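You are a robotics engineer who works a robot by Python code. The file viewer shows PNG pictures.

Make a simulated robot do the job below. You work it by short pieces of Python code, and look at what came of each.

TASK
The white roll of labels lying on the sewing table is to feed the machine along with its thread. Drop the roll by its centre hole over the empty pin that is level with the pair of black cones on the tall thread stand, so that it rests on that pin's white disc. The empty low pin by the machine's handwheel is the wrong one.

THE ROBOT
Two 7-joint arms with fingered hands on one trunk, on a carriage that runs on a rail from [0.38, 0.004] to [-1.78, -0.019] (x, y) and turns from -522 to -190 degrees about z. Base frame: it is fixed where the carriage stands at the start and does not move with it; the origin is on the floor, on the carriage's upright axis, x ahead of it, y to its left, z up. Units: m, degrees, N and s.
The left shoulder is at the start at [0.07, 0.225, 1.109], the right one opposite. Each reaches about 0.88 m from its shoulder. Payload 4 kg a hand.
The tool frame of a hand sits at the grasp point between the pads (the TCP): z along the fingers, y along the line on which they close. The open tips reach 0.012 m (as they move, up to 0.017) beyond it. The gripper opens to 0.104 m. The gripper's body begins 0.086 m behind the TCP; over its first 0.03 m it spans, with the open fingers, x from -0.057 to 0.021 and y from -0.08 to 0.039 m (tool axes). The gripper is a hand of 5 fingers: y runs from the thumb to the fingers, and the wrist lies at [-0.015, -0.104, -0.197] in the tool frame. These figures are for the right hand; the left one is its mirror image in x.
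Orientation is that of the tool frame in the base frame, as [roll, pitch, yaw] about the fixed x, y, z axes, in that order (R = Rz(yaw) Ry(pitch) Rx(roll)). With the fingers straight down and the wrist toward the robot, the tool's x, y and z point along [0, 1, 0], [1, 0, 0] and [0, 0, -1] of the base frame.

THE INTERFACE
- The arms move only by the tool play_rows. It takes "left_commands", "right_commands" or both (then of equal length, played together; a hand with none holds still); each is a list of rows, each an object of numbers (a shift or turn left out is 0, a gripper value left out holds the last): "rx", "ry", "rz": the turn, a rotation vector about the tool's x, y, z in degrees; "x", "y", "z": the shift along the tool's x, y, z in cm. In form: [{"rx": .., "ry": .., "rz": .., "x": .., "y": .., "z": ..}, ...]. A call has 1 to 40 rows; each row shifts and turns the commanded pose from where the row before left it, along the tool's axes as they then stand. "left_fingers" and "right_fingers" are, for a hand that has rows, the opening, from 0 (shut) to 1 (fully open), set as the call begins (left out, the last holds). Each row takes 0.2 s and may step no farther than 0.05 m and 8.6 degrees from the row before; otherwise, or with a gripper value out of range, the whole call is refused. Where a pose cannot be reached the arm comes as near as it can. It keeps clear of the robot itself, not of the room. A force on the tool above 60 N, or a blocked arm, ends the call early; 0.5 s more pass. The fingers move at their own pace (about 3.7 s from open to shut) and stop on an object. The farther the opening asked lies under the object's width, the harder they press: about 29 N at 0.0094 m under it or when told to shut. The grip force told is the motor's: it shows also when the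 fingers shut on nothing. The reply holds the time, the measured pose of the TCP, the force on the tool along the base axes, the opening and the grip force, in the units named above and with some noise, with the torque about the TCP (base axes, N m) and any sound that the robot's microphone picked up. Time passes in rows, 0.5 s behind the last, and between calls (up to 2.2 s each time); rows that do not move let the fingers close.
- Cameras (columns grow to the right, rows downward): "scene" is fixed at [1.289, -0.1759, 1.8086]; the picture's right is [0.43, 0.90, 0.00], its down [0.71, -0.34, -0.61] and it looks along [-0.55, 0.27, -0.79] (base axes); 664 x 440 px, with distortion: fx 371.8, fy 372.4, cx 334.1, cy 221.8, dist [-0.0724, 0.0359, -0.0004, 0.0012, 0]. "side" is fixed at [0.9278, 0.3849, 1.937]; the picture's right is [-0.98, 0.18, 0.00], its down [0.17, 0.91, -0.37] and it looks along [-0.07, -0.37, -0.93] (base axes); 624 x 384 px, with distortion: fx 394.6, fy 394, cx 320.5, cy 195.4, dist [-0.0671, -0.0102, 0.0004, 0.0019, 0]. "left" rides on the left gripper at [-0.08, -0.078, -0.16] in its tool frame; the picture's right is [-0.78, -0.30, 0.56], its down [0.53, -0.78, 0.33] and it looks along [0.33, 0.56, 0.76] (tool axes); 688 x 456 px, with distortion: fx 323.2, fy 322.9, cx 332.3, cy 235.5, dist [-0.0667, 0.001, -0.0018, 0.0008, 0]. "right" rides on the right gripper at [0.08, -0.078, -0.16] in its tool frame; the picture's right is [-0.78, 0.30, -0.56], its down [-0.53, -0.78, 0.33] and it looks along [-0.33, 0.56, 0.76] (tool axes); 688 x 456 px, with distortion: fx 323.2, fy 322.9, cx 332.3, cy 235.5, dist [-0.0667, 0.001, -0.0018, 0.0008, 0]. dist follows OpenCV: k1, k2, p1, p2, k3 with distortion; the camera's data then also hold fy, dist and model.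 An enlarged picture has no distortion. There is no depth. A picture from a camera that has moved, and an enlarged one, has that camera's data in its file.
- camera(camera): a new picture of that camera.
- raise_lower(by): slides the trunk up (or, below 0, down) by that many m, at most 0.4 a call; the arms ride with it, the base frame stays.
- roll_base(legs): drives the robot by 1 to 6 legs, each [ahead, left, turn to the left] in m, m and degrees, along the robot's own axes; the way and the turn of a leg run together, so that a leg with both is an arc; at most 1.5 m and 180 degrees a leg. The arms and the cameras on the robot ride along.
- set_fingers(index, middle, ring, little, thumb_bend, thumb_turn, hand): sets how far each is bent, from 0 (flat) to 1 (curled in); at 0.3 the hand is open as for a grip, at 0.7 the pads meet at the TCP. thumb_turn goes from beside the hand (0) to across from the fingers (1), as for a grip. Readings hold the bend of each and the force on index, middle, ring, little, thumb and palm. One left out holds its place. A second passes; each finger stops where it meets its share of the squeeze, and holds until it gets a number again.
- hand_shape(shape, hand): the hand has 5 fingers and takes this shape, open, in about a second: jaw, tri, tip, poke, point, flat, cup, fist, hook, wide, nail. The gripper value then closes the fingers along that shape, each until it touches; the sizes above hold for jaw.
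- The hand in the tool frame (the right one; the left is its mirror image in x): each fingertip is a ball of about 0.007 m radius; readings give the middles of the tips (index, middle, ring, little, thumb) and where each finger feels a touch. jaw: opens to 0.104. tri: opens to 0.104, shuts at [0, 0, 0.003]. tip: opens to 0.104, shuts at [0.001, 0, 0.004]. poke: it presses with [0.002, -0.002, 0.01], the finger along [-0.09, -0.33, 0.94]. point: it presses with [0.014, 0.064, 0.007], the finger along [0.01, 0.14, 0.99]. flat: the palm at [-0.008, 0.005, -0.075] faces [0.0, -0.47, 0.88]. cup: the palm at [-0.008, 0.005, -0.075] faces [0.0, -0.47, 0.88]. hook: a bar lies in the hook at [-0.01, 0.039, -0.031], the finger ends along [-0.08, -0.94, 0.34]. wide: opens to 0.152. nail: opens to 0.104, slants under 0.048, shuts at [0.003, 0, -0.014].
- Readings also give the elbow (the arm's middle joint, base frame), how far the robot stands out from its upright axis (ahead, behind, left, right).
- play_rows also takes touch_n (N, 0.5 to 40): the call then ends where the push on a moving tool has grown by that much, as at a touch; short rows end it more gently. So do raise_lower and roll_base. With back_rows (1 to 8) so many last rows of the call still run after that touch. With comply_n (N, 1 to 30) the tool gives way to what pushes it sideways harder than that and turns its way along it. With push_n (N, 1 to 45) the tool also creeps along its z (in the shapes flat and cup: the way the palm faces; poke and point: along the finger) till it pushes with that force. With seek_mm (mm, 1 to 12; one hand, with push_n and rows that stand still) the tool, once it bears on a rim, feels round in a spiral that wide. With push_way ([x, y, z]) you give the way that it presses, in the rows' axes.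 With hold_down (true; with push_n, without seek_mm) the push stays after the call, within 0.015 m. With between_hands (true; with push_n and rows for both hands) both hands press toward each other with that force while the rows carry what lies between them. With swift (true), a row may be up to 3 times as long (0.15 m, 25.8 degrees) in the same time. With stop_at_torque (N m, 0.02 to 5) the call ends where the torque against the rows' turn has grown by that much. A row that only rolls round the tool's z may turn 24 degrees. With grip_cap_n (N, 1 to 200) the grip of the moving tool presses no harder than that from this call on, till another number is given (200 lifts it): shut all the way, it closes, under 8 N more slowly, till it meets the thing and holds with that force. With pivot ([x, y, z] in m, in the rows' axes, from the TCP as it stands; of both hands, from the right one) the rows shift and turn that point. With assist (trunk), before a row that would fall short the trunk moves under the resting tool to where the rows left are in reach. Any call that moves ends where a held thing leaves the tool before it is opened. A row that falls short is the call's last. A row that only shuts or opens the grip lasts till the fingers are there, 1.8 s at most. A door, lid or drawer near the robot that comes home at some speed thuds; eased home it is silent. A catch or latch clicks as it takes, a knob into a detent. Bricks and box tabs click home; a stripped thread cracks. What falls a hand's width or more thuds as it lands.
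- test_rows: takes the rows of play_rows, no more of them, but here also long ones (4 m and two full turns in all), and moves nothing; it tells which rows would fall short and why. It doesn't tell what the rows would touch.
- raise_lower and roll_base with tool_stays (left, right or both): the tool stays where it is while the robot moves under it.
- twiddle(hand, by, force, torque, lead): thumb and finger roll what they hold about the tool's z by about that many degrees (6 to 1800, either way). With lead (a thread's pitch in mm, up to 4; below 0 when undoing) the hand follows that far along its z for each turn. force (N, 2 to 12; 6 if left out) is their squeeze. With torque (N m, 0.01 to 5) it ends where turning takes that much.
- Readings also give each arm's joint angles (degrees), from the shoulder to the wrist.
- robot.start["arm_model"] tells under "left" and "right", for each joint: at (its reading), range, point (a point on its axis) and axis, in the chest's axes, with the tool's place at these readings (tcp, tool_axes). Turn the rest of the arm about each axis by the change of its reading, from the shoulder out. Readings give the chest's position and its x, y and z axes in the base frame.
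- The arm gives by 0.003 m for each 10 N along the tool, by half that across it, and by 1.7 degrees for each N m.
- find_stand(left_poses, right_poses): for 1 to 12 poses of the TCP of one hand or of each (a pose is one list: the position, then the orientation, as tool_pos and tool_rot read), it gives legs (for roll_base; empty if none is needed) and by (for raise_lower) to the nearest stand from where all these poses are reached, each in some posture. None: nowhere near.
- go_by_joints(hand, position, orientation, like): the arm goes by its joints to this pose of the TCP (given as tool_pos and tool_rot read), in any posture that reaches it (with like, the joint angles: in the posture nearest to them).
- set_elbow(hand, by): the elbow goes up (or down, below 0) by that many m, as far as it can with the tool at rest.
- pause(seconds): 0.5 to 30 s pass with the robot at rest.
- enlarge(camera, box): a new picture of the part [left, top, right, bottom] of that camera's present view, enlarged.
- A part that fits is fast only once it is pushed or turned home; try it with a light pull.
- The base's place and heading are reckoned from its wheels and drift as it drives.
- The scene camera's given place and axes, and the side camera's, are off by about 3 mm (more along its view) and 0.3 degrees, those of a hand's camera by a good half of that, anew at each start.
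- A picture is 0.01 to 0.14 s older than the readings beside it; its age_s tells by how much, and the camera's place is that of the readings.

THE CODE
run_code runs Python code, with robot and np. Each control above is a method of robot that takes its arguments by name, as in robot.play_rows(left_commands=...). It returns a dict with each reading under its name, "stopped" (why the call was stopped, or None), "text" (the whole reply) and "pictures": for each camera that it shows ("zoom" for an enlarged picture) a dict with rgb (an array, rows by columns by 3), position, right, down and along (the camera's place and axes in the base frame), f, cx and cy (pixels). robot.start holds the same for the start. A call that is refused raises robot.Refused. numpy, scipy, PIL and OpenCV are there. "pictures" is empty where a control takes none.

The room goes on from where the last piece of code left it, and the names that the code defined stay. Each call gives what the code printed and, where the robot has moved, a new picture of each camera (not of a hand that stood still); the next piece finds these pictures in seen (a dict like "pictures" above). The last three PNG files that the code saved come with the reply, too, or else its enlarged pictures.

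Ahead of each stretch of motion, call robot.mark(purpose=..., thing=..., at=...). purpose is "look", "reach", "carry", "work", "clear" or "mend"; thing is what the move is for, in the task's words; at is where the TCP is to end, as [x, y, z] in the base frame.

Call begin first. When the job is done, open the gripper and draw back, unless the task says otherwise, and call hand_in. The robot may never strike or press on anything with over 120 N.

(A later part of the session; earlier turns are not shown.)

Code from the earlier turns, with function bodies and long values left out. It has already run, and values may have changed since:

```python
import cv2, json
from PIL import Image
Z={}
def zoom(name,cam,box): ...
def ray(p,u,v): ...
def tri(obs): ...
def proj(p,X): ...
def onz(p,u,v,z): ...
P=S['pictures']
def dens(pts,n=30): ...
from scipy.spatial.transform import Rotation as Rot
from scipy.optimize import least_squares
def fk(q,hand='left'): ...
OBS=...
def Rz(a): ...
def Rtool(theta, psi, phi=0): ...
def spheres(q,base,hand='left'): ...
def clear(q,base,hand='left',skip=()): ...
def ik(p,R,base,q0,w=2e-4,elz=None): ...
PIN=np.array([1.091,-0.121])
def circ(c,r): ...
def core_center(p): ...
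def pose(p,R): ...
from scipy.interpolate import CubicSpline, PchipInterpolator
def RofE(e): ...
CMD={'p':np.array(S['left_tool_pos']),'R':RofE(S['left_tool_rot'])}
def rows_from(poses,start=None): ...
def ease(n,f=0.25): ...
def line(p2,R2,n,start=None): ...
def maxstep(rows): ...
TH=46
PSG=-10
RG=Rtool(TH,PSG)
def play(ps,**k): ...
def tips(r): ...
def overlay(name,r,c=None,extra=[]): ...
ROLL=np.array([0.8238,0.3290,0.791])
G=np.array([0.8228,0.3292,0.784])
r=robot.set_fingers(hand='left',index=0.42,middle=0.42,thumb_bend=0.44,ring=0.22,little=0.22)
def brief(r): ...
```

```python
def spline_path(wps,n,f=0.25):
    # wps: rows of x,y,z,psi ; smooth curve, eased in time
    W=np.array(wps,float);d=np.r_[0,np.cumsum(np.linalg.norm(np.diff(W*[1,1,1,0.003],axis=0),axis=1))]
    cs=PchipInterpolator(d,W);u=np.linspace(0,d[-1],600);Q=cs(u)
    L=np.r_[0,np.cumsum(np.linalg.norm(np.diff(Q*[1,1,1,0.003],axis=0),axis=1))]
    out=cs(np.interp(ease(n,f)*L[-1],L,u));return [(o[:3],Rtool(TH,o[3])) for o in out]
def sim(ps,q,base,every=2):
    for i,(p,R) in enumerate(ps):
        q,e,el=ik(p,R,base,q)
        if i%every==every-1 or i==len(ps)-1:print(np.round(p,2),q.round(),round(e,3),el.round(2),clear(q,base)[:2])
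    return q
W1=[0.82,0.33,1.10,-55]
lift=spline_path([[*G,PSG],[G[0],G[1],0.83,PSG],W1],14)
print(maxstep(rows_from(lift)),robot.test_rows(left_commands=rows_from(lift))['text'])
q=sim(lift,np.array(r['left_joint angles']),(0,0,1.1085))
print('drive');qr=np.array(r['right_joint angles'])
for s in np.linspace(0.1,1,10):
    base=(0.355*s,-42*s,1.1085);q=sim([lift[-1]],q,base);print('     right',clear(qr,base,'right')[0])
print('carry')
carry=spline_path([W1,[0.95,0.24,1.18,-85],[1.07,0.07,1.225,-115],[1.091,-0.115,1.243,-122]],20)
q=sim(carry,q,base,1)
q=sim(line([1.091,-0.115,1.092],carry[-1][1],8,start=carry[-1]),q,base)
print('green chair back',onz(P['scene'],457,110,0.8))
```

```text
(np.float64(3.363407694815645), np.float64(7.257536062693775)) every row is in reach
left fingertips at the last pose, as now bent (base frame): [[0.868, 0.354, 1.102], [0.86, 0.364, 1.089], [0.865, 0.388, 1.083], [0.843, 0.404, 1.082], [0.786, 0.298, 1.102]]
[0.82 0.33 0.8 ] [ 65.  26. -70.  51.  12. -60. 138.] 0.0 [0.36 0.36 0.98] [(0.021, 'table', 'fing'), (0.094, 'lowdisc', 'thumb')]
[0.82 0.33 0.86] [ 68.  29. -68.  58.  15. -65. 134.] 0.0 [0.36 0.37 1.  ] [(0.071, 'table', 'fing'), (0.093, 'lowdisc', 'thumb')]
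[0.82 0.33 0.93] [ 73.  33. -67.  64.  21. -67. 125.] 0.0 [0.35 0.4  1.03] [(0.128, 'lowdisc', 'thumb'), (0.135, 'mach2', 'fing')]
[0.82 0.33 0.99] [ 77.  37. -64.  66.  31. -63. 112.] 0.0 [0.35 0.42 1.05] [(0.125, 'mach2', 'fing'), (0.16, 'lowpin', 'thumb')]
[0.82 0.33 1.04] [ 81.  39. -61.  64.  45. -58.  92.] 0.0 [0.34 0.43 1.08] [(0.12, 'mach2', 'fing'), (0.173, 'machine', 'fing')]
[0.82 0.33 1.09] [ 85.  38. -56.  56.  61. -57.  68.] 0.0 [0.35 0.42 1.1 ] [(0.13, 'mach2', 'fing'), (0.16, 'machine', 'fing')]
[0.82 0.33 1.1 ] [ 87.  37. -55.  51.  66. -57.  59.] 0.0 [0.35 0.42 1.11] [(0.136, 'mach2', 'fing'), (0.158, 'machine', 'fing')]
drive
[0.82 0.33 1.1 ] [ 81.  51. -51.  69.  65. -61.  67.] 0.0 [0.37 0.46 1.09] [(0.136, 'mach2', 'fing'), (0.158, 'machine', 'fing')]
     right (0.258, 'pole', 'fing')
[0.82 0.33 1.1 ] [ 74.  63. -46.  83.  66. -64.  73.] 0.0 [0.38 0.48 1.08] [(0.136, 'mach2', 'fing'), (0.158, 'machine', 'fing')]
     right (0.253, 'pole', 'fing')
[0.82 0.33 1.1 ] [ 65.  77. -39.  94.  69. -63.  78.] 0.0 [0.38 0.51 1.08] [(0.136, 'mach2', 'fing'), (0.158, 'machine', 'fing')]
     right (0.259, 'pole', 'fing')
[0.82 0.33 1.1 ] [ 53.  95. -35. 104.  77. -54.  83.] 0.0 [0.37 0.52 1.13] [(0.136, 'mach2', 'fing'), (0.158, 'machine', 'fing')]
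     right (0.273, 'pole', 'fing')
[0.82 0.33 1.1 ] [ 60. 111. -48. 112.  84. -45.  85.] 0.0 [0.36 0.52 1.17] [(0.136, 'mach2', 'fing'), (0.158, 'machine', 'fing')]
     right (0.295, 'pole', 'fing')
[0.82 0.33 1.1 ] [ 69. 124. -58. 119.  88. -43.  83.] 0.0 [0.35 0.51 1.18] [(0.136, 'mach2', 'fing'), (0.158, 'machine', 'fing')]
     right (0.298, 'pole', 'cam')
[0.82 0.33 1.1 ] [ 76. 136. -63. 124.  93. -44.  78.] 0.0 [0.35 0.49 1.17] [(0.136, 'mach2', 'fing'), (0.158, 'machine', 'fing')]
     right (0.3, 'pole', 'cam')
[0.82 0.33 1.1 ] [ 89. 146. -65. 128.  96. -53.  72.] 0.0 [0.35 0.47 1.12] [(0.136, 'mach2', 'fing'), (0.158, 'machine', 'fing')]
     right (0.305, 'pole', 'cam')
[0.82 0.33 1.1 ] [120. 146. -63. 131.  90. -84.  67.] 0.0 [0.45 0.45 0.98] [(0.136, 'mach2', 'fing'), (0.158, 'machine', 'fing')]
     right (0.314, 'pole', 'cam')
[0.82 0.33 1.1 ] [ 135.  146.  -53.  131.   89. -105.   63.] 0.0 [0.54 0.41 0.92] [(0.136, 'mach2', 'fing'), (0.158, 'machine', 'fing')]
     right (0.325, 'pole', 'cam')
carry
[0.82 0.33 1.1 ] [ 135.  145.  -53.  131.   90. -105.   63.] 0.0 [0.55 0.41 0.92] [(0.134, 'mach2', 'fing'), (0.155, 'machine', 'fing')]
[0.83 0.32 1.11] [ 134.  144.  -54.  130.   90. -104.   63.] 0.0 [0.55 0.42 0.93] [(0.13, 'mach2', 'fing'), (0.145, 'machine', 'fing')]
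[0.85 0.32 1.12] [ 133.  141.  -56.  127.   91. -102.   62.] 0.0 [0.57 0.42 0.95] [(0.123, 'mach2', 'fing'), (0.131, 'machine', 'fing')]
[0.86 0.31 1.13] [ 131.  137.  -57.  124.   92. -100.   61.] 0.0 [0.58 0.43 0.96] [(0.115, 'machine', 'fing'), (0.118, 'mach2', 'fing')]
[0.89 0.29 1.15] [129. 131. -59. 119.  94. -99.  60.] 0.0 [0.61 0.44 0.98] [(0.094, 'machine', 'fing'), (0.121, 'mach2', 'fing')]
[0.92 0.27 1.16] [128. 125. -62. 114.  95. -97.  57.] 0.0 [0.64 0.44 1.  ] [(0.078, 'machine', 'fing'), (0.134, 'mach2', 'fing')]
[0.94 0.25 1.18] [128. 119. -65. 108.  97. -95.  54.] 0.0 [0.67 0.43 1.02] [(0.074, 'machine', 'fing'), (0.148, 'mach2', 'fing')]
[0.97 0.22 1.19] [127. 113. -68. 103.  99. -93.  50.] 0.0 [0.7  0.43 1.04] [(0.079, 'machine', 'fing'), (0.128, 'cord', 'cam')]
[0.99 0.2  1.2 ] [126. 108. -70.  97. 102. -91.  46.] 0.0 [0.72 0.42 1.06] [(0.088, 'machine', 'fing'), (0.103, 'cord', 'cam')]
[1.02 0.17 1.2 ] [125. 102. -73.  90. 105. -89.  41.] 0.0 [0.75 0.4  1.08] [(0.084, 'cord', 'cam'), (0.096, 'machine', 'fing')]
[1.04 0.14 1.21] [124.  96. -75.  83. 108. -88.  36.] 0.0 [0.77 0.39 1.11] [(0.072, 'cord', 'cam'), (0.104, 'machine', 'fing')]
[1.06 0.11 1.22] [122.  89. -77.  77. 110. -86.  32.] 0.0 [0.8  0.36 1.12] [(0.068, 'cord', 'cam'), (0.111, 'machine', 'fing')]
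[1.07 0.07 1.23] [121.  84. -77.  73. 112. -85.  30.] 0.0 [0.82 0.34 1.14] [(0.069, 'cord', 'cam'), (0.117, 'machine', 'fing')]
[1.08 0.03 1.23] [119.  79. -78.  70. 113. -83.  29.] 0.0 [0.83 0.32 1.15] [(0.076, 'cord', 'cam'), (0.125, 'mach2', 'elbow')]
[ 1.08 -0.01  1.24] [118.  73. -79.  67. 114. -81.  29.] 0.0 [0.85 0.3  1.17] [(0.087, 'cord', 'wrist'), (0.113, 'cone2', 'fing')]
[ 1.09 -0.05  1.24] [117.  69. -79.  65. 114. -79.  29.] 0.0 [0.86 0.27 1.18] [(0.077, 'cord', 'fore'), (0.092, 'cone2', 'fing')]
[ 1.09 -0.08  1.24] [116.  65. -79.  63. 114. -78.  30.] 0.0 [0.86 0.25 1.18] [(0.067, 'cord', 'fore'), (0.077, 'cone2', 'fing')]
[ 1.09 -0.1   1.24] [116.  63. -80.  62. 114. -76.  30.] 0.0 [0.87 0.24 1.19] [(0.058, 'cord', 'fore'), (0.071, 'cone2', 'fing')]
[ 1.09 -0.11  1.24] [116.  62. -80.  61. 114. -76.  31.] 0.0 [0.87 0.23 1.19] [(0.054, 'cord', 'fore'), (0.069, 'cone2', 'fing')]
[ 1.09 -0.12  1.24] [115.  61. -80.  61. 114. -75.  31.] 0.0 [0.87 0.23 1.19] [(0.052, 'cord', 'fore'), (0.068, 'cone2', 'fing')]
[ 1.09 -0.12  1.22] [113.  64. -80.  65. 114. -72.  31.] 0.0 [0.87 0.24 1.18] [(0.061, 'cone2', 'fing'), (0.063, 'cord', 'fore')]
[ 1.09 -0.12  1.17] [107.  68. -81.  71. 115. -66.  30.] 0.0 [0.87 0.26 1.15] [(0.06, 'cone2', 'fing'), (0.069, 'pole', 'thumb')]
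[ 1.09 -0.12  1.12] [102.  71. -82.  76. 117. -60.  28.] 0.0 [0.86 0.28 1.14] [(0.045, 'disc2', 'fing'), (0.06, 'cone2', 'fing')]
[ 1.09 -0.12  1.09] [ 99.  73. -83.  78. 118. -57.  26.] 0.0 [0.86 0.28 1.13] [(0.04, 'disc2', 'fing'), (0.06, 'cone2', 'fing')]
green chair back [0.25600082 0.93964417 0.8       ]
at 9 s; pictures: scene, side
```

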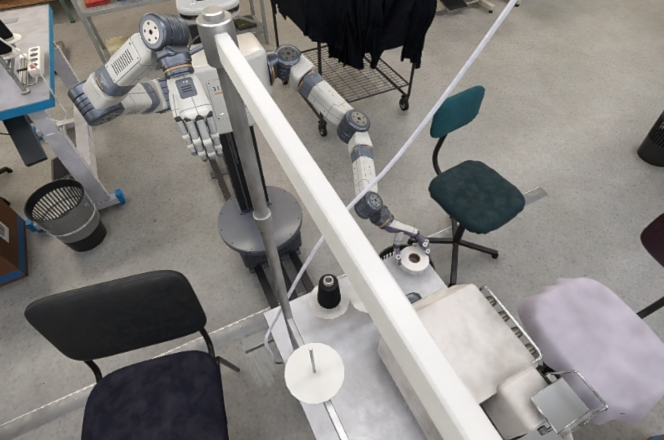

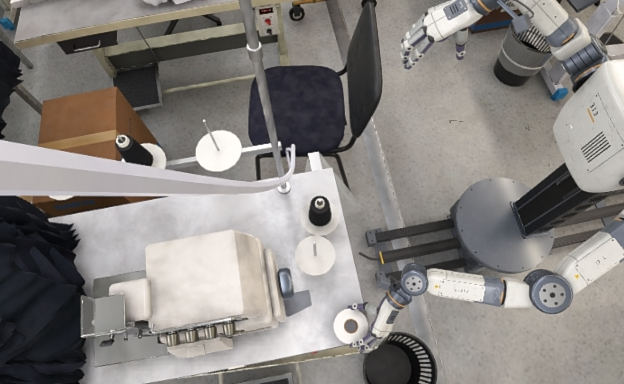

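```python
BX,BH=0.36,-38
for END in ([1.07,0.06,1.18,-115],[1.06,0.10,1.17,-112],[1.08,0.04,1.18,-118]):
    pb=Rz(-BH)@(np.array(END[:3])-[BX,0.004,0]);W1=[*pb,END[3]-BH];print('W1',np.round(W1,3))
    lift=spline_path([[*G,PSG],[G[0],G[1],0.82,PSG],[0.74,0.37,0.98,-35],W1],18)
    print(maxstep(rows_from(lift)),robot.test_rows(left_commands=rows_from(lift))['text'])
    q=sim(lift,np.array(r['left_joint angles']),(0,0,1.1085),6)
    for s in np.linspace(0.5,1,6):
        print(round(s,1),clear(q,(BX*s,BH*s,1.1085))[:2],clear(qr,(BX*s,BH*s,1.1085),'right')[0])
    base=(BX,BH,1.1085)
    carry=spline_path([END,[1.088,-0.04,1.235,-120],[1.088,-0.113,1.243,-122]],9)
    q=sim(carry,q,base,3)
    q=sim(line([1.088,-0.113,1.092],carry[-1][1],8,start=carry[-1]),q,base,4)
```

```text
W1 [  0.525   0.481   1.18  -77.   ]
(np.float64(3.9938346034634207), np.float64(6.4525904149247)) every row is in reach
left fingertips at the last pose, as now bent (base frame): [[0.578, 0.486, 1.182], [0.575, 0.498, 1.169], [0.588, 0.518, 1.163], [0.574, 0.541, 1.162], [0.481, 0.464, 1.183]]
[0.78 0.35 0.93] [ 68.  44. -63.  78.  26. -63. 120.] 0.0 [0.31 0.45 1.02] [(0.139, 'table', 'fing'), (0.169, 'lowdisc', 'thumb')]
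[0.64 0.42 1.1 ] [ 73.  74. -49.  90.  82. -59.  63.] 0.0 [0.18 0.55 1.09] [(0.31, 'mach2', 'fing'), (0.332, 'table', 'fing')]
[0.53 0.48 1.18] [ 79.  81. -40.  79. 109. -80.  31.] 0.0 [0.14 0.56 1.11] [(0.441, 'mach2', 'fing'), (0.451, 'table', 'fing')]
0.5 [(0.146, 'machine', 'fing'), (0.16, 'mach2', 'fing')] (0.271, 'pole', 'fing')
0.6 [(0.102, 'machine', 'fing'), (0.152, 'mach2', 'fing')] (0.278, 'pole', 'cam')
0.7 [(0.075, 'machine', 'fing'), (0.129, 'cord', 'cam')] (0.274, 'pole', 'cam')
0.8 [(0.072, 'machine', 'fing'), (0.086, 'cord', 'cam')] (0.275, 'pole', 'cam')
0.9 [(0.065, 'cord', 'cam'), (0.072, 'machine', 'fing')] (0.279, 'pole', 'cam')
1.0 [(0.072, 'machine', 'fing'), (0.077, 'cord', 'cam')] (0.286, 'pole', 'cam')
[1.08 0.02 1.21] [ 88.  70. -40.  72. 102. -86.  32.] 0.0 [0.85 0.31 1.12] [(0.08, 'cord', 'cam'), (0.088, 'mach2', 'elbow')]
[ 1.09 -0.06  1.24] [ 95.  57. -43.  64.  97. -87.  33.] 0.0 [0.88 0.24 1.14] [(0.077, 'cord', 'fore'), (0.086, 'cone2', 'fing')]
[ 1.09 -0.11  1.24] [ 97.  51. -45.  60.  94. -85.  34.] 0.0 [0.89 0.2  1.15] [(0.057, 'cord', 'fore'), (0.068, 'pole', 'thumb')]
[ 1.09 -0.11  1.17] [ 85.  57. -45.  71.  98. -77.  34.] 0.0 [0.88 0.24 1.11] [(0.058, 'mach2', 'elbow'), (0.063, 'cone2', 'fing')]
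[ 1.09 -0.11  1.09] [ 74.  62. -46.  77. 101. -67.  32.] 0.0 [0.87 0.26 1.08] [(0.042, 'machine', 'fore'), (0.043, 'disc2', 'fing')]
W1 [  0.493   0.507   1.17  -74.   ]
(np.float64(4.25662504438351), np.float64(6.65234104581055)) every row is in reach
left fingertips at the last pose, as now bent (base frame): [[0.546, 0.514, 1.172], [0.542, 0.526, 1.159], [0.554, 0.547, 1.153], [0.539, 0.569, 1.152], [0.45, 0.487, 1.173]]
[0.78 0.35 0.93] [ 68.  45. -63.  78.  27. -63. 119.] 0.0 [0.31 0.45 1.02] [(0.144, 'table', 'fing'), (0.173, 'mach2', 'fing')]
[0.62 0.44 1.1 ] [ 72.  77. -48.  92.  85. -58.  61.] 0.0 [0.16 0.55 1.09] [(0.331, 'mach2', 'fing'), (0.343, 'table', 'fing')]
[0.49 0.51 1.17] [ 76.  89. -41.  83. 115. -76.  29.] 0.0 [0.09 0.56 1.12] [(0.467, 'table', 'fing'), (0.476, 'mach2', 'fing')]
0.5 [(0.163, 'mach2', 'fing'), (0.164, 'machine', 'fing')] (0.271, 'pole', 'fing')
0.6 [(0.112, 'machine', 'fing'), (0.143, 'mach2', 'fing')] (0.278, 'pole', 'cam')
0.7 [(0.074, 'machine', 'fing'), (0.142, 'mach2', 'fing')] (0.274, 'pole', 'cam')
0.8 [(0.062, 'machine', 'fing'), (0.122, 'cord', 'cam')] (0.275, 'pole', 'cam')
0.9 [(0.062, 'machine', 'fing'), (0.091, 'cord', 'cam')] (0.279, 'pole', 'cam')
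1.0 [(0.062, 'machine', 'fing'), (0.086, 'cord', 'cam')] (0.286, 'pole', 'cam')
[1.08 0.05 1.2 ] [ 86.  75. -40.  74. 105. -85.  32.] 0.0 [0.83 0.33 1.12] [(0.075, 'cord', 'cam'), (0.096, 'machine', 'fing')]
[ 1.09 -0.05  1.24] [ 95.  59. -44.  64.  98. -87.  33.] 0.0 [0.87 0.25 1.14] [(0.082, 'cord', 'fore'), (0.089, 'mach2', 'elbow')]
[ 1.09 -0.11  1.24] [ 97.  51. -46.  60.  95. -85.  34.] 0.0 [0.89 0.2  1.15] [(0.057, 'cord', 'fore'), (0.068, 'pole', 'thumb')]
[ 1.09 -0.11  1.17] [ 85.  57. -46.  71.  98. -77.  34.] 0.0 [0.88 0.24 1.11] [(0.059, 'mach2', 'elbow'), (0.063, 'cone2', 'fing')]
[ 1.09 -0.11  1.09] [ 75.  62. -46.  77. 101. -67.  32.] 0.0 [0.87 0.27 1.08] [(0.043, 'disc2', 'fing'), (0.043, 'machine', 'fore')]
W1 [  0.545   0.472   1.18  -80.   ]
(np.float64(3.9134229540528813), np.float64(6.338854162147698)) every row is in reach
left fingertips at the last pose, as now bent (base frame): [[0.599, 0.473, 1.182], [0.597, 0.486, 1.169], [0.61, 0.505, 1.163], [0.598, 0.529, 1.163], [0.501, 0.457, 1.183]]
[0.78 0.35 0.92] [ 69.  44. -65.  77.  25. -63. 122.] 0.0 [0.31 0.45 1.02] [(0.136, 'table', 'fing'), (0.166, 'lowdisc', 'thumb')]
[0.65 0.42 1.09] [ 75.  72. -51.  89.  82. -58.  62.] 0.0 [0.19 0.54 1.09] [(0.297, 'mach2', 'fing'), (0.324, 'table', 'fing')]
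[0.55 0.47 1.18] [ 83.  76. -42.  75. 108. -82.  28.] 0.0 [0.17 0.55 1.11] [(0.419, 'mach2', 'fing'), (0.438, 'table', 'fing')]
0.5 [(0.131, 'machine', 'fing'), (0.155, 'mach2', 'fing')] (0.271, 'pole', 'fing')
0.6 [(0.091, 'machine', 'fing'), (0.152, 'mach2', 'fing')] (0.278, 'pole', 'cam')
0.7 [(0.072, 'machine', 'fing'), (0.113, 'cord', 'cam')] (0.274, 'pole', 'cam')
0.8 [(0.072, 'machine', 'fing'), (0.075, 'cord', 'cam')] (0.275, 'pole', 'cam')
0.9 [(0.064, 'cord', 'cam'), (0.072, 'machine', 'fing')] (0.279, 'pole', 'cam')
1.0 [(0.075, 'machine', 'fing'), (0.086, 'cord', 'cam')] (0.286, 'pole', 'cam')
[1.09 0.01 1.21] [ 90.  68. -43.  69. 103. -86.  31.] 0.0 [0.85 0.3  1.12] [(0.087, 'cord', 'cam'), (0.087, 'mach2', 'elbow')]
[ 1.09 -0.07  1.24] [ 96.  57. -46.  64.  98. -86.  34.] 0.0 [0.88 0.24 1.14] [(0.074, 'cord', 'fore'), (0.084, 'cone2', 'fing')]
[ 1.09 -0.11  1.24] [ 98.  51. -47.  60.  96. -85.  34.] 0.0 [0.88 0.2  1.15] [(0.057, 'cord', 'fore'), (0.068, 'pole', 'thumb')]
[ 1.09 -0.11  1.17] [ 86.  58. -47.  71.  99. -76.  34.] 0.0 [0.88 0.24 1.11] [(0.061, 'mach2', 'elbow'), (0.063, 'cone2', 'fing')]
[ 1.09 -0.11  1.09] [ 76.  63. -48.  77. 102. -66.  31.] 0.0 [0.87 0.27 1.08] [(0.043, 'disc2', 'fing'), (0.044, 'machine', 'fore')]
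at 9 s; pictures: scene, side
```

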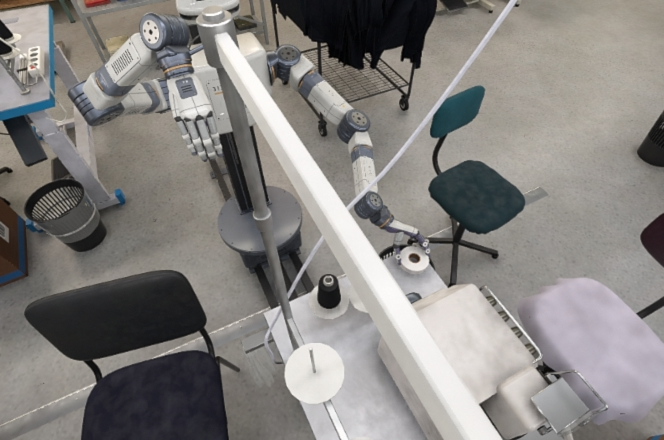

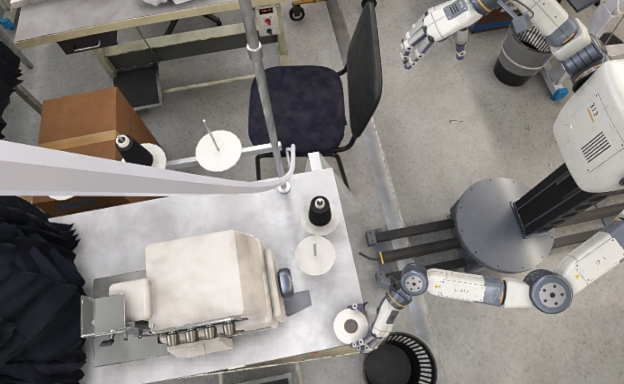

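```python
BX,BH=0.36,-36;END=[1.07,0.08,1.18,-114]
pb=Rz(-BH)@(np.array(END[:3])-[BX,0.004,0]);W1=[*pb,END[3]-BH];print(W1)
lift=spline_path([[*G,PSG],[G[0],G[1],0.82,PSG],[0.74,0.37,0.98,-35],W1],20)
t=robot.test_rows(left_commands=rows_from(lift));assert 'every row is in reach' in t['text']
robot.mark(purpose='carry',thing='white roll of labels',at=[float(x) for x in pb])
def play(ps,**k):
    r=robot.play_rows(left_commands=rows_from(ps),**k)
    if r['stopped'] is None: CMD['p'],CMD['R']=np.array(ps[-1][0]),ps[-1][1]
    else: CMD['p'],CMD['R']=np.array(r['left_tool_pos']),RofE(r['left_tool_rot'])
    brief(r);print('err',(np.array(r['left_tool_pos'])-ps[-1][0]).round(4),Rot.from_matrix(RofE(r['left_tool_rot'])@ps[-1][1].T).as_rotvec(degrees=True).round(2))
    return r
r=play(lift)
```

```text
[np.float64(0.5297303868319847), np.float64(0.4788128207001519), np.float64(1.1799999999999997), -78]
time: 12.9
left_tool_pos: [0.5295, 0.4777, 1.1795]
left_tool_rot: [179.9, 46.1, 101.9]
left_ft_force: [1.3, 0.0, -0.3]
left_wrist_torque: [-0.01, 0.01, -0.01]
left_grip_width: 0.0832
left_gripper_force: 14.0
left_shape: fingers
left_bend: [0.37, 0.36, 0.22, 0.23, 0.42, 0.96]
left_finger forces: [5.4, 8.5, 0.1, 0.0, 13.9, 0.0]
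left_fingertips: [[-0.0062, 0.0501, 0.0046], [0.0126, 0.0513, 0.0044], [0.0272, 0.0694, -0.0041], [0.0458, 0.0619, -0.022], [-0.004, -0.0494, 0.003]]
left_touch: [[-0.006, 0.0449, -0.0032], [0.0134, 0.0462, 0.0039], -, -, [-0.0049, -0.0438, 0.0034]]
left_joint angles: [82.7, 80.2, -44.1, 78.1, 110.6, -79.3, 30.0]
left_elbow: [0.14, 0.5568, 1.1146]
left joints allow a turn about the tool's z of: [90.0, -100.0]
trunk travel left (down, up): [-0.604, 0.336]
robot x, y, heading: [0.0005, -0.0012, 0.3]
stands out: [0.659, 2.002, 0.661, 0.442]
chest position: [-0.0, -0.0009, 1.1086]
chest axes: [[1.0, 0.0, -0.0001], [0.0, 1.0, -0.0001], [0.0001, 0.0001, 1.0]]
stopped None
err [-0.0002 -0.0011 -0.0005] [-0.08 -0.09 -0.03]
at 13 s; pictures: scene, left, side
```

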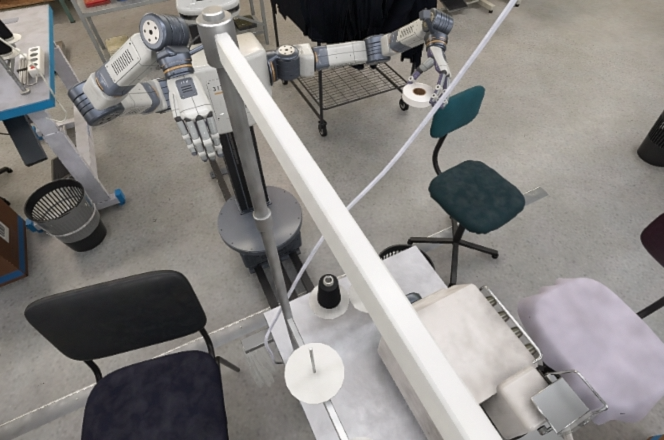

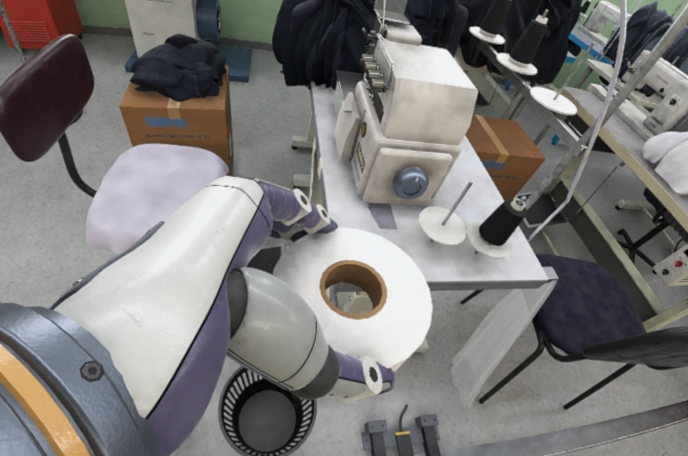

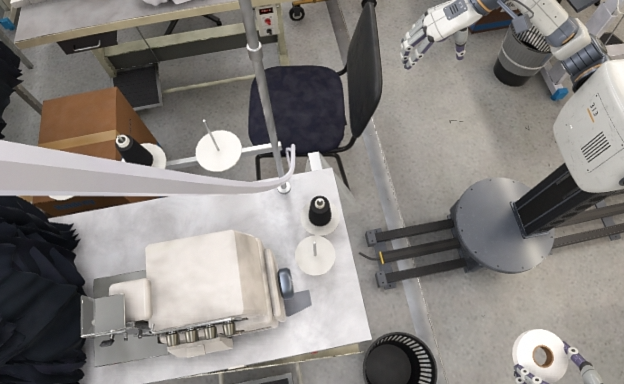

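```python
p=zoom('l4','left',[400,0,688,260]);im=cv2.resize(p['rgb'],None,fx=2,fy=2,interpolation=cv2.INTER_CUBIC)
for k in('cord','pole'):
    for u,v in proj(p,OBS[k][0])*2:cv2.circle(im,(int(u),int(v)),2,(255,0,0),-1)
for u,v in proj(p,[[*PIN,1.208],[*PIN,1.0744],[1.075,0.277,1.07],[1.077,0.09,1.07],[1.268,0.274,1.07]])*2:cv2.circle(im,(int(u),int(v)),3,(0,255,0),-1)
Image.fromarray(im).save('l4.png')
zoom('l5','left',[260,190,460,410]);zoom('sc5','scene',[390,70,455,120]);zoom('sd5','side',[500,320,590,384])
def core_pts(p):
    im=p['rgb'].astype(int);m=((im[...,0]-im[...,2])>45)&(im[...,0]>85)
    m=cv2.morphologyEx(m.astype(np.uint8),cv2.MORPH_CLOSE,np.ones((3,3)))
    cs,_=cv2.findContours(m,cv2.RETR_EXTERNAL,cv2.CHAIN_APPROX_NONE);return cs
def fit_roll(names,guess):
    data=[]
    for n in names:
        p=Z[n];g=proj(p,guess)[0]
        cs=[c for c in core_pts(p) if len(c)>80];cc=min(cs,key=lambda c:np.linalg.norm(c[:,0].mean(0)-g))
        h=cv2.convexHull(cc);m=np.zeros(p['rgb'].shape[:2],np.uint8);cv2.fillConvexPoly(m,h,1)
        pts=cv2.findContours(m,cv2.RETR_EXTERNAL,cv2.CHAIN_APPROX_NONE)[0][0][::3,0].astype(float)
        data.append((p,np.array([ray(p,u,v)[1] for u,v in pts])))
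    def f(x):
        nrm=np.array([x[3],x[4],1]);nrm/=np.linalg.norm(nrm);out=[]
        for i,(p,D) in enumerate(data):
            c=x[:3]+x[6+2*i]*p['right']+x[7+2*i]*p['down']
            t=((c-p['position'])@nrm)/(D@nrm);X=p['position']+D*t[:,None]
            out.append(np.linalg.norm(X-c,axis=1)-x[5]);out.append(0.1*x[6+2*i:8+2*i]*(2 if np.linalg.norm(c-p['position'])<0.4 else 1))
        return np.concatenate(out)*1000
    s=least_squares(f,[*guess,0,0,0.0198]+[0]*2*len(data));return s.x,np.std(s.fun)
x,sd_=fit_roll(['l5','sc5','sd5'],CMD['p']+[0,-0.006,0.006]);print(x.round(4),sd_)
Rl=Rz(W1[3]);print('offset s,y,up',Rl.T@(x[:3]-CMD['p']),'normal',Rl.T@[x[3],x[4],1])
Image.fromarray(np.hstack([Z['l5']['rgb'][:440],Z['sc5']['rgb'][:440]])).save('two.png');Image.fromarray(im).save('l4b.png')
```

```text
l4 {'position': array([0.4411, 0.5215, 1.3488]), 'right': array([-0.0958, -0.9804,  0.1725]), 'down': array([-0.7869, -0.0315, -0.6162]), 'along': array([ 0.6095, -0.1947, -0.7686]), 'f': 482.1, 'cx': 54.5, 'cy': 410.4, 'age_s': 0.028, 'rgb': (452, 688, 3)}
l5 {'position': array([0.4411, 0.5215, 1.3488]), 'right': array([-0.0958, -0.9804,  0.1725]), 'down': array([-0.7869, -0.0315, -0.6162]), 'along': array([ 0.6095, -0.1947, -0.7686]), 'f': 644.4, 'cx': 286.5, 'cy': 91.4, 'age_s': 0.028, 'rgb': (452, 688, 3)}
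sc5 {'position': array([ 1.289 , -0.1759,  1.8086]), 'right': array([0.4344, 0.9007, 0.    ]), 'down': array([ 0.7134, -0.3441, -0.6104]), 'along': array([-0.5498,  0.2652, -0.7921]), 'f': 3160.3, 'cx': -428.9, 'cy': 1309.4, 'age_s': 0.092, 'rgb': (441, 664, 3)}
sd5 {'position': array([0.9278, 0.3849, 1.937 ]), 'right': array([-0.9831,  0.1828,  0.    ]), 'down': array([ 0.1698,  0.9128, -0.3714]), 'along': array([-0.0679, -0.3651, -0.9285]), 'f': 2079.5, 'cx': -920.3, 'cy': -671.0, 'age_s': 0.094, 'rgb': (382, 624, 3)}
[ 5.3100e-01  4.7190e-01  1.1868e+00  3.1600e-02  9.3000e-03  1.9700e-02
  5.0000e-04  0.0000e+00 -4.4000e-03  2.1000e-03 -2.7000e-03  1.6000e-03] 0.132226477851958
offset s,y,up [ 0.00702709 -0.00015542  0.00683685] normal [-0.0025232   0.03287469  1.        ]
at 13 s; pictures: sd5.png, two.png, l4b.png
```

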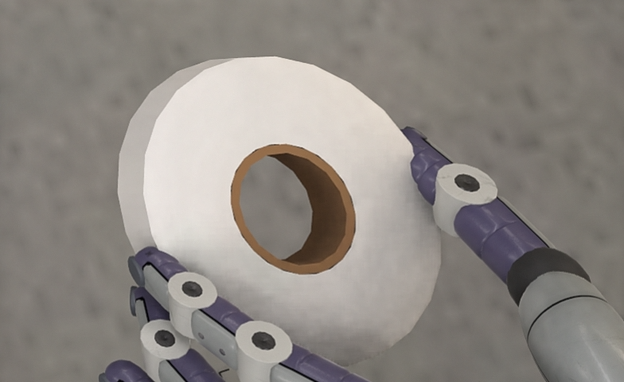

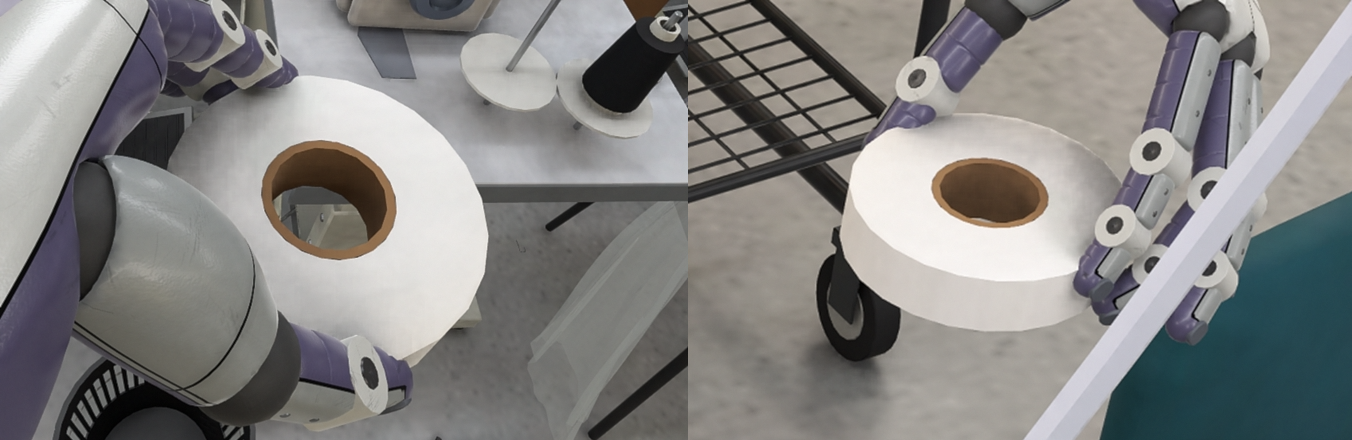

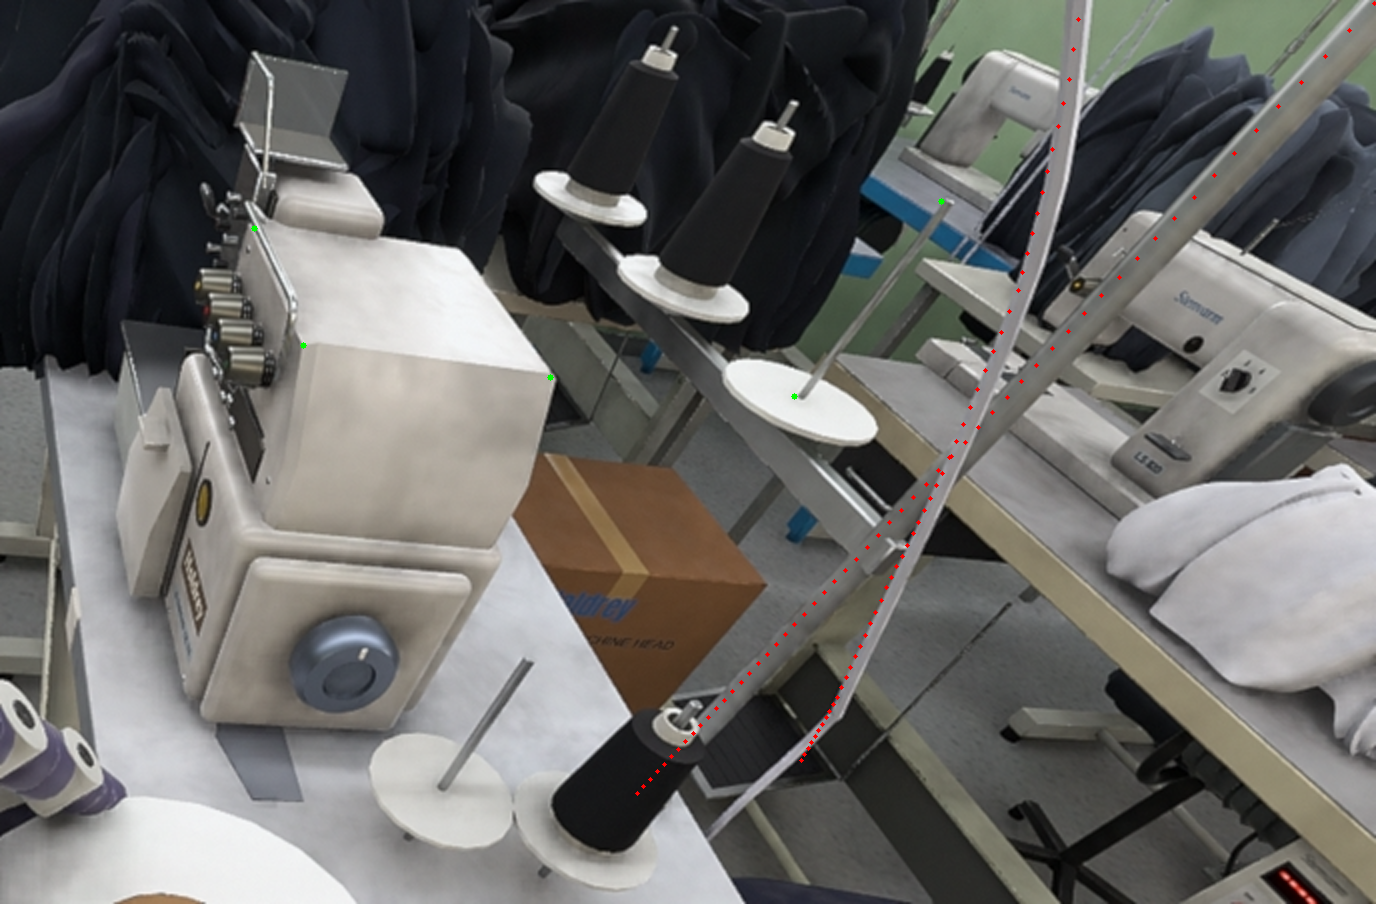

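```python
OFF=np.array([0.007,0.0,0.0068])
h=np.radians(BH)/2;d=Rz(-BH/2)@np.array([BX,0.004,0])*(h/np.sin(h));print(d)
robot.mark(purpose='carry',thing='white roll of labels',at=[float(v) for v in END[:3]])
r=robot.roll_base(legs=[[float(d[0]),float(d[1]),float(BH)]])
print(r['text'],r['stopped'])
```

```text
[0.34682117 0.11696487 0.        ]
time: 15.4
left_tool_pos: [1.071, 0.0865, 1.1807]
left_tool_rot: [179.8, 46.1, 66.4]
left_ft_force: [-0.2, 1.2, -0.4]
left_wrist_torque: [0.07, 0.0, 0.02]
left_grip_width: 0.0832
left_gripper_force: 14.0
left_shape: fingers
left_bend: [0.37, 0.36, 0.22, 0.23, 0.42, 0.96]
left_finger forces: [5.4, 8.6, 0.0, 0.1, 14.1, 0.0]
left_fingertips: [[-0.0062, 0.0501, 0.0046], [0.0126, 0.0513, 0.0044], [0.0272, 0.0694, -0.0041], [0.0458, 0.0619, -0.022], [-0.004, -0.0494, 0.003]]
left_touch: [[-0.0047, 0.0449, -0.0034], [0.0133, 0.0474, 0.0032], -, -, [-0.004, -0.0432, 0.0042]]
left_joint angles: [82.7, 80.2, -44.1, 78.2, 110.5, -79.4, 30.1]
left_elbow: [0.8024, 0.3765, 1.1151]
right_tool_pos: [0.7546, -0.4492, 1.2764]
right_tool_rot: [-180.0, -0.2, 54.5]
right_ft_force: [-0.6, 0.0, 0.2]
right_wrist_torque: [-0.02, -0.01, 0.02]
right_grip_width: 0.1039
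right_gripper_force: 0.1
right_shape: jaw
right_bend: [0.3, 0.3, 0.3, 0.3, 0.3, 0.97]
right_finger forces: [0.0, 0.1, 0.0, 0.0, 0.0, 0.1]
right_fingertips: [[0.0061, 0.0579, 0.0031], [-0.0111, 0.0592, 0.0043], [-0.0284, 0.0589, 0.0005], [-0.0439, 0.0572, -0.0191], [-0.0006, -0.0589, 0.0021]]
right_joint angles: [123.9, 27.9, -76.5, 73.9, -96.0, 100.7, -134.8]
right_elbow: [0.4156, -0.4808, 1.2847]
trunk travel left (down, up): [-0.604, 0.336]
robot x, y, heading: [0.3628, 0.0039, -35.4]
stands out: [0.657, 1.985, 0.66, 1.495]
chest position: [0.3623, 0.006, 1.1095]
chest axes: [[0.8144, -0.5803, 0.0014], [0.5803, 0.8144, 0.0001], [-0.0012, 0.0007, 1.0]] None
at 15 s; pictures: scene, right, left, side
```

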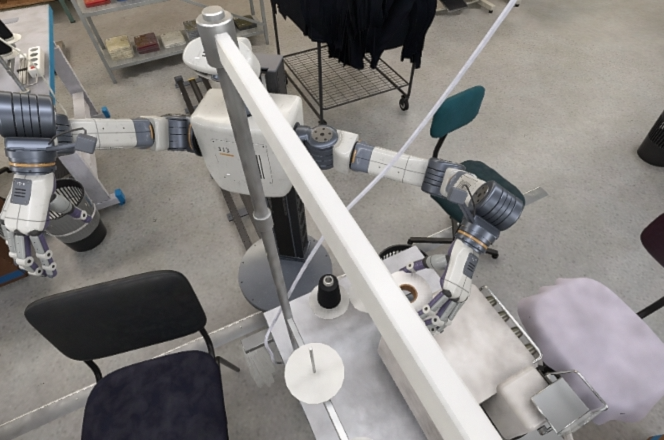

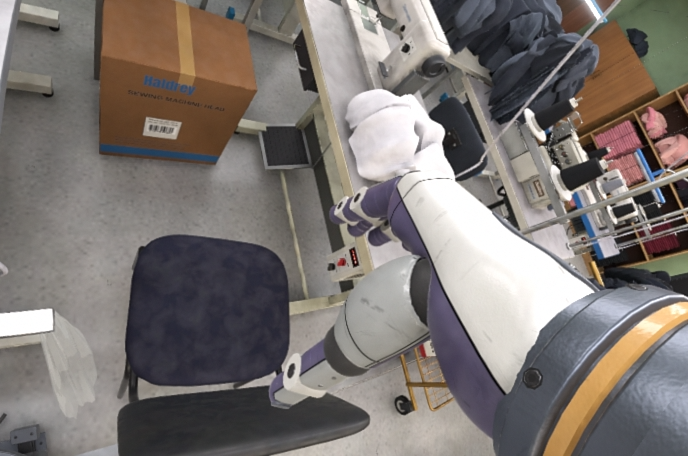

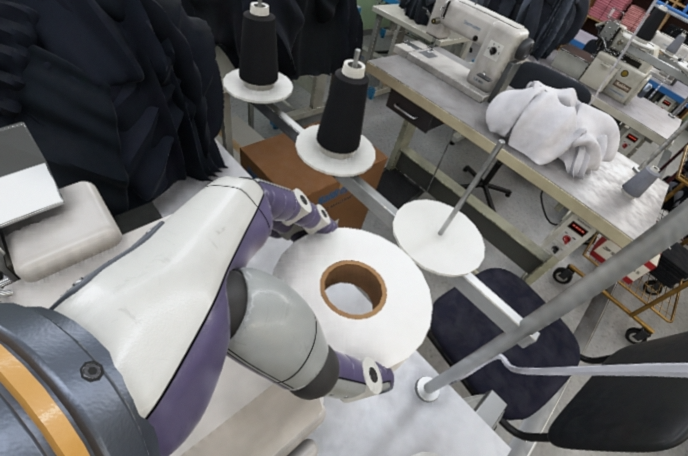

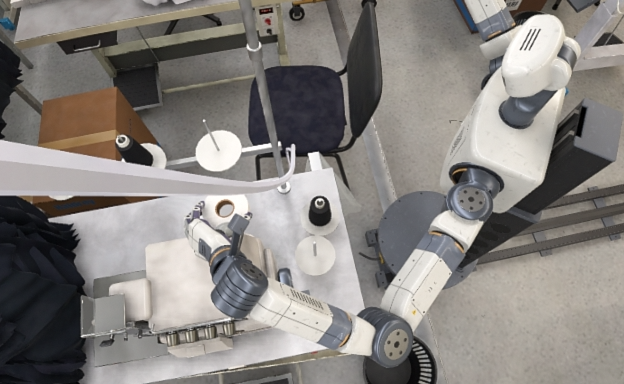

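```python
CMD['p'],CMD['R']=np.array(r['left_tool_pos']),RofE(r['left_tool_rot'])
psi=r['left_tool_rot'][2]-180;rc=CMD['p']+Rz(psi)@OFF;print(psi,rc)
zoom('l6','left',[380,120,540,290]);zoom('sc6','scene',[380,250,480,345]);zoom('sd6','side',[175,175,275,260])
for n in('l6','sc6','sd6'):overlay(n,r,rc,[[*PIN,1.208],[*PIN,1.0744]])
```

```text
-113.6 [1.06819756 0.08008546 1.1875    ]
l6 {'position': array([1.0221, 0.1729, 1.3499]), 'right': array([-0.6452, -0.7441,  0.1737]), 'down': array([-0.6604,  0.4287, -0.6165]), 'along': array([ 0.3843, -0.5125, -0.768 ]), 'f': 830.4, 'cx': 6.0, 'cy': 306.9, 'age_s': 0.027, 'rgb': (452, 688, 3)}
sc6 {'position': array([ 1.289 , -0.1759,  1.8086]), 'right': array([0.4344, 0.9007, 0.    ]), 'down': array([ 0.7134, -0.3441, -0.6104]), 'along': array([-0.5498,  0.2652, -0.7921]), 'f': 1691.1, 'cx': -109.6, 'cy': -128.5, 'age_s': 0.058, 'rgb': (441, 664, 3)}
sd6 {'position': array([0.9278, 0.3849, 1.937 ]), 'right': array([-0.9831,  0.1828,  0.    ]), 'down': array([ 0.1698,  0.9128, -0.3714]), 'along': array([-0.0679, -0.3651, -0.9285]), 'f': 1749.0, 'cx': 739.8, 'cy': 91.6, 'age_s': 0.06, 'rgb': (382, 624, 3)}
at 15 s; pictures: l6.png, sc6.png, sd6.png
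```

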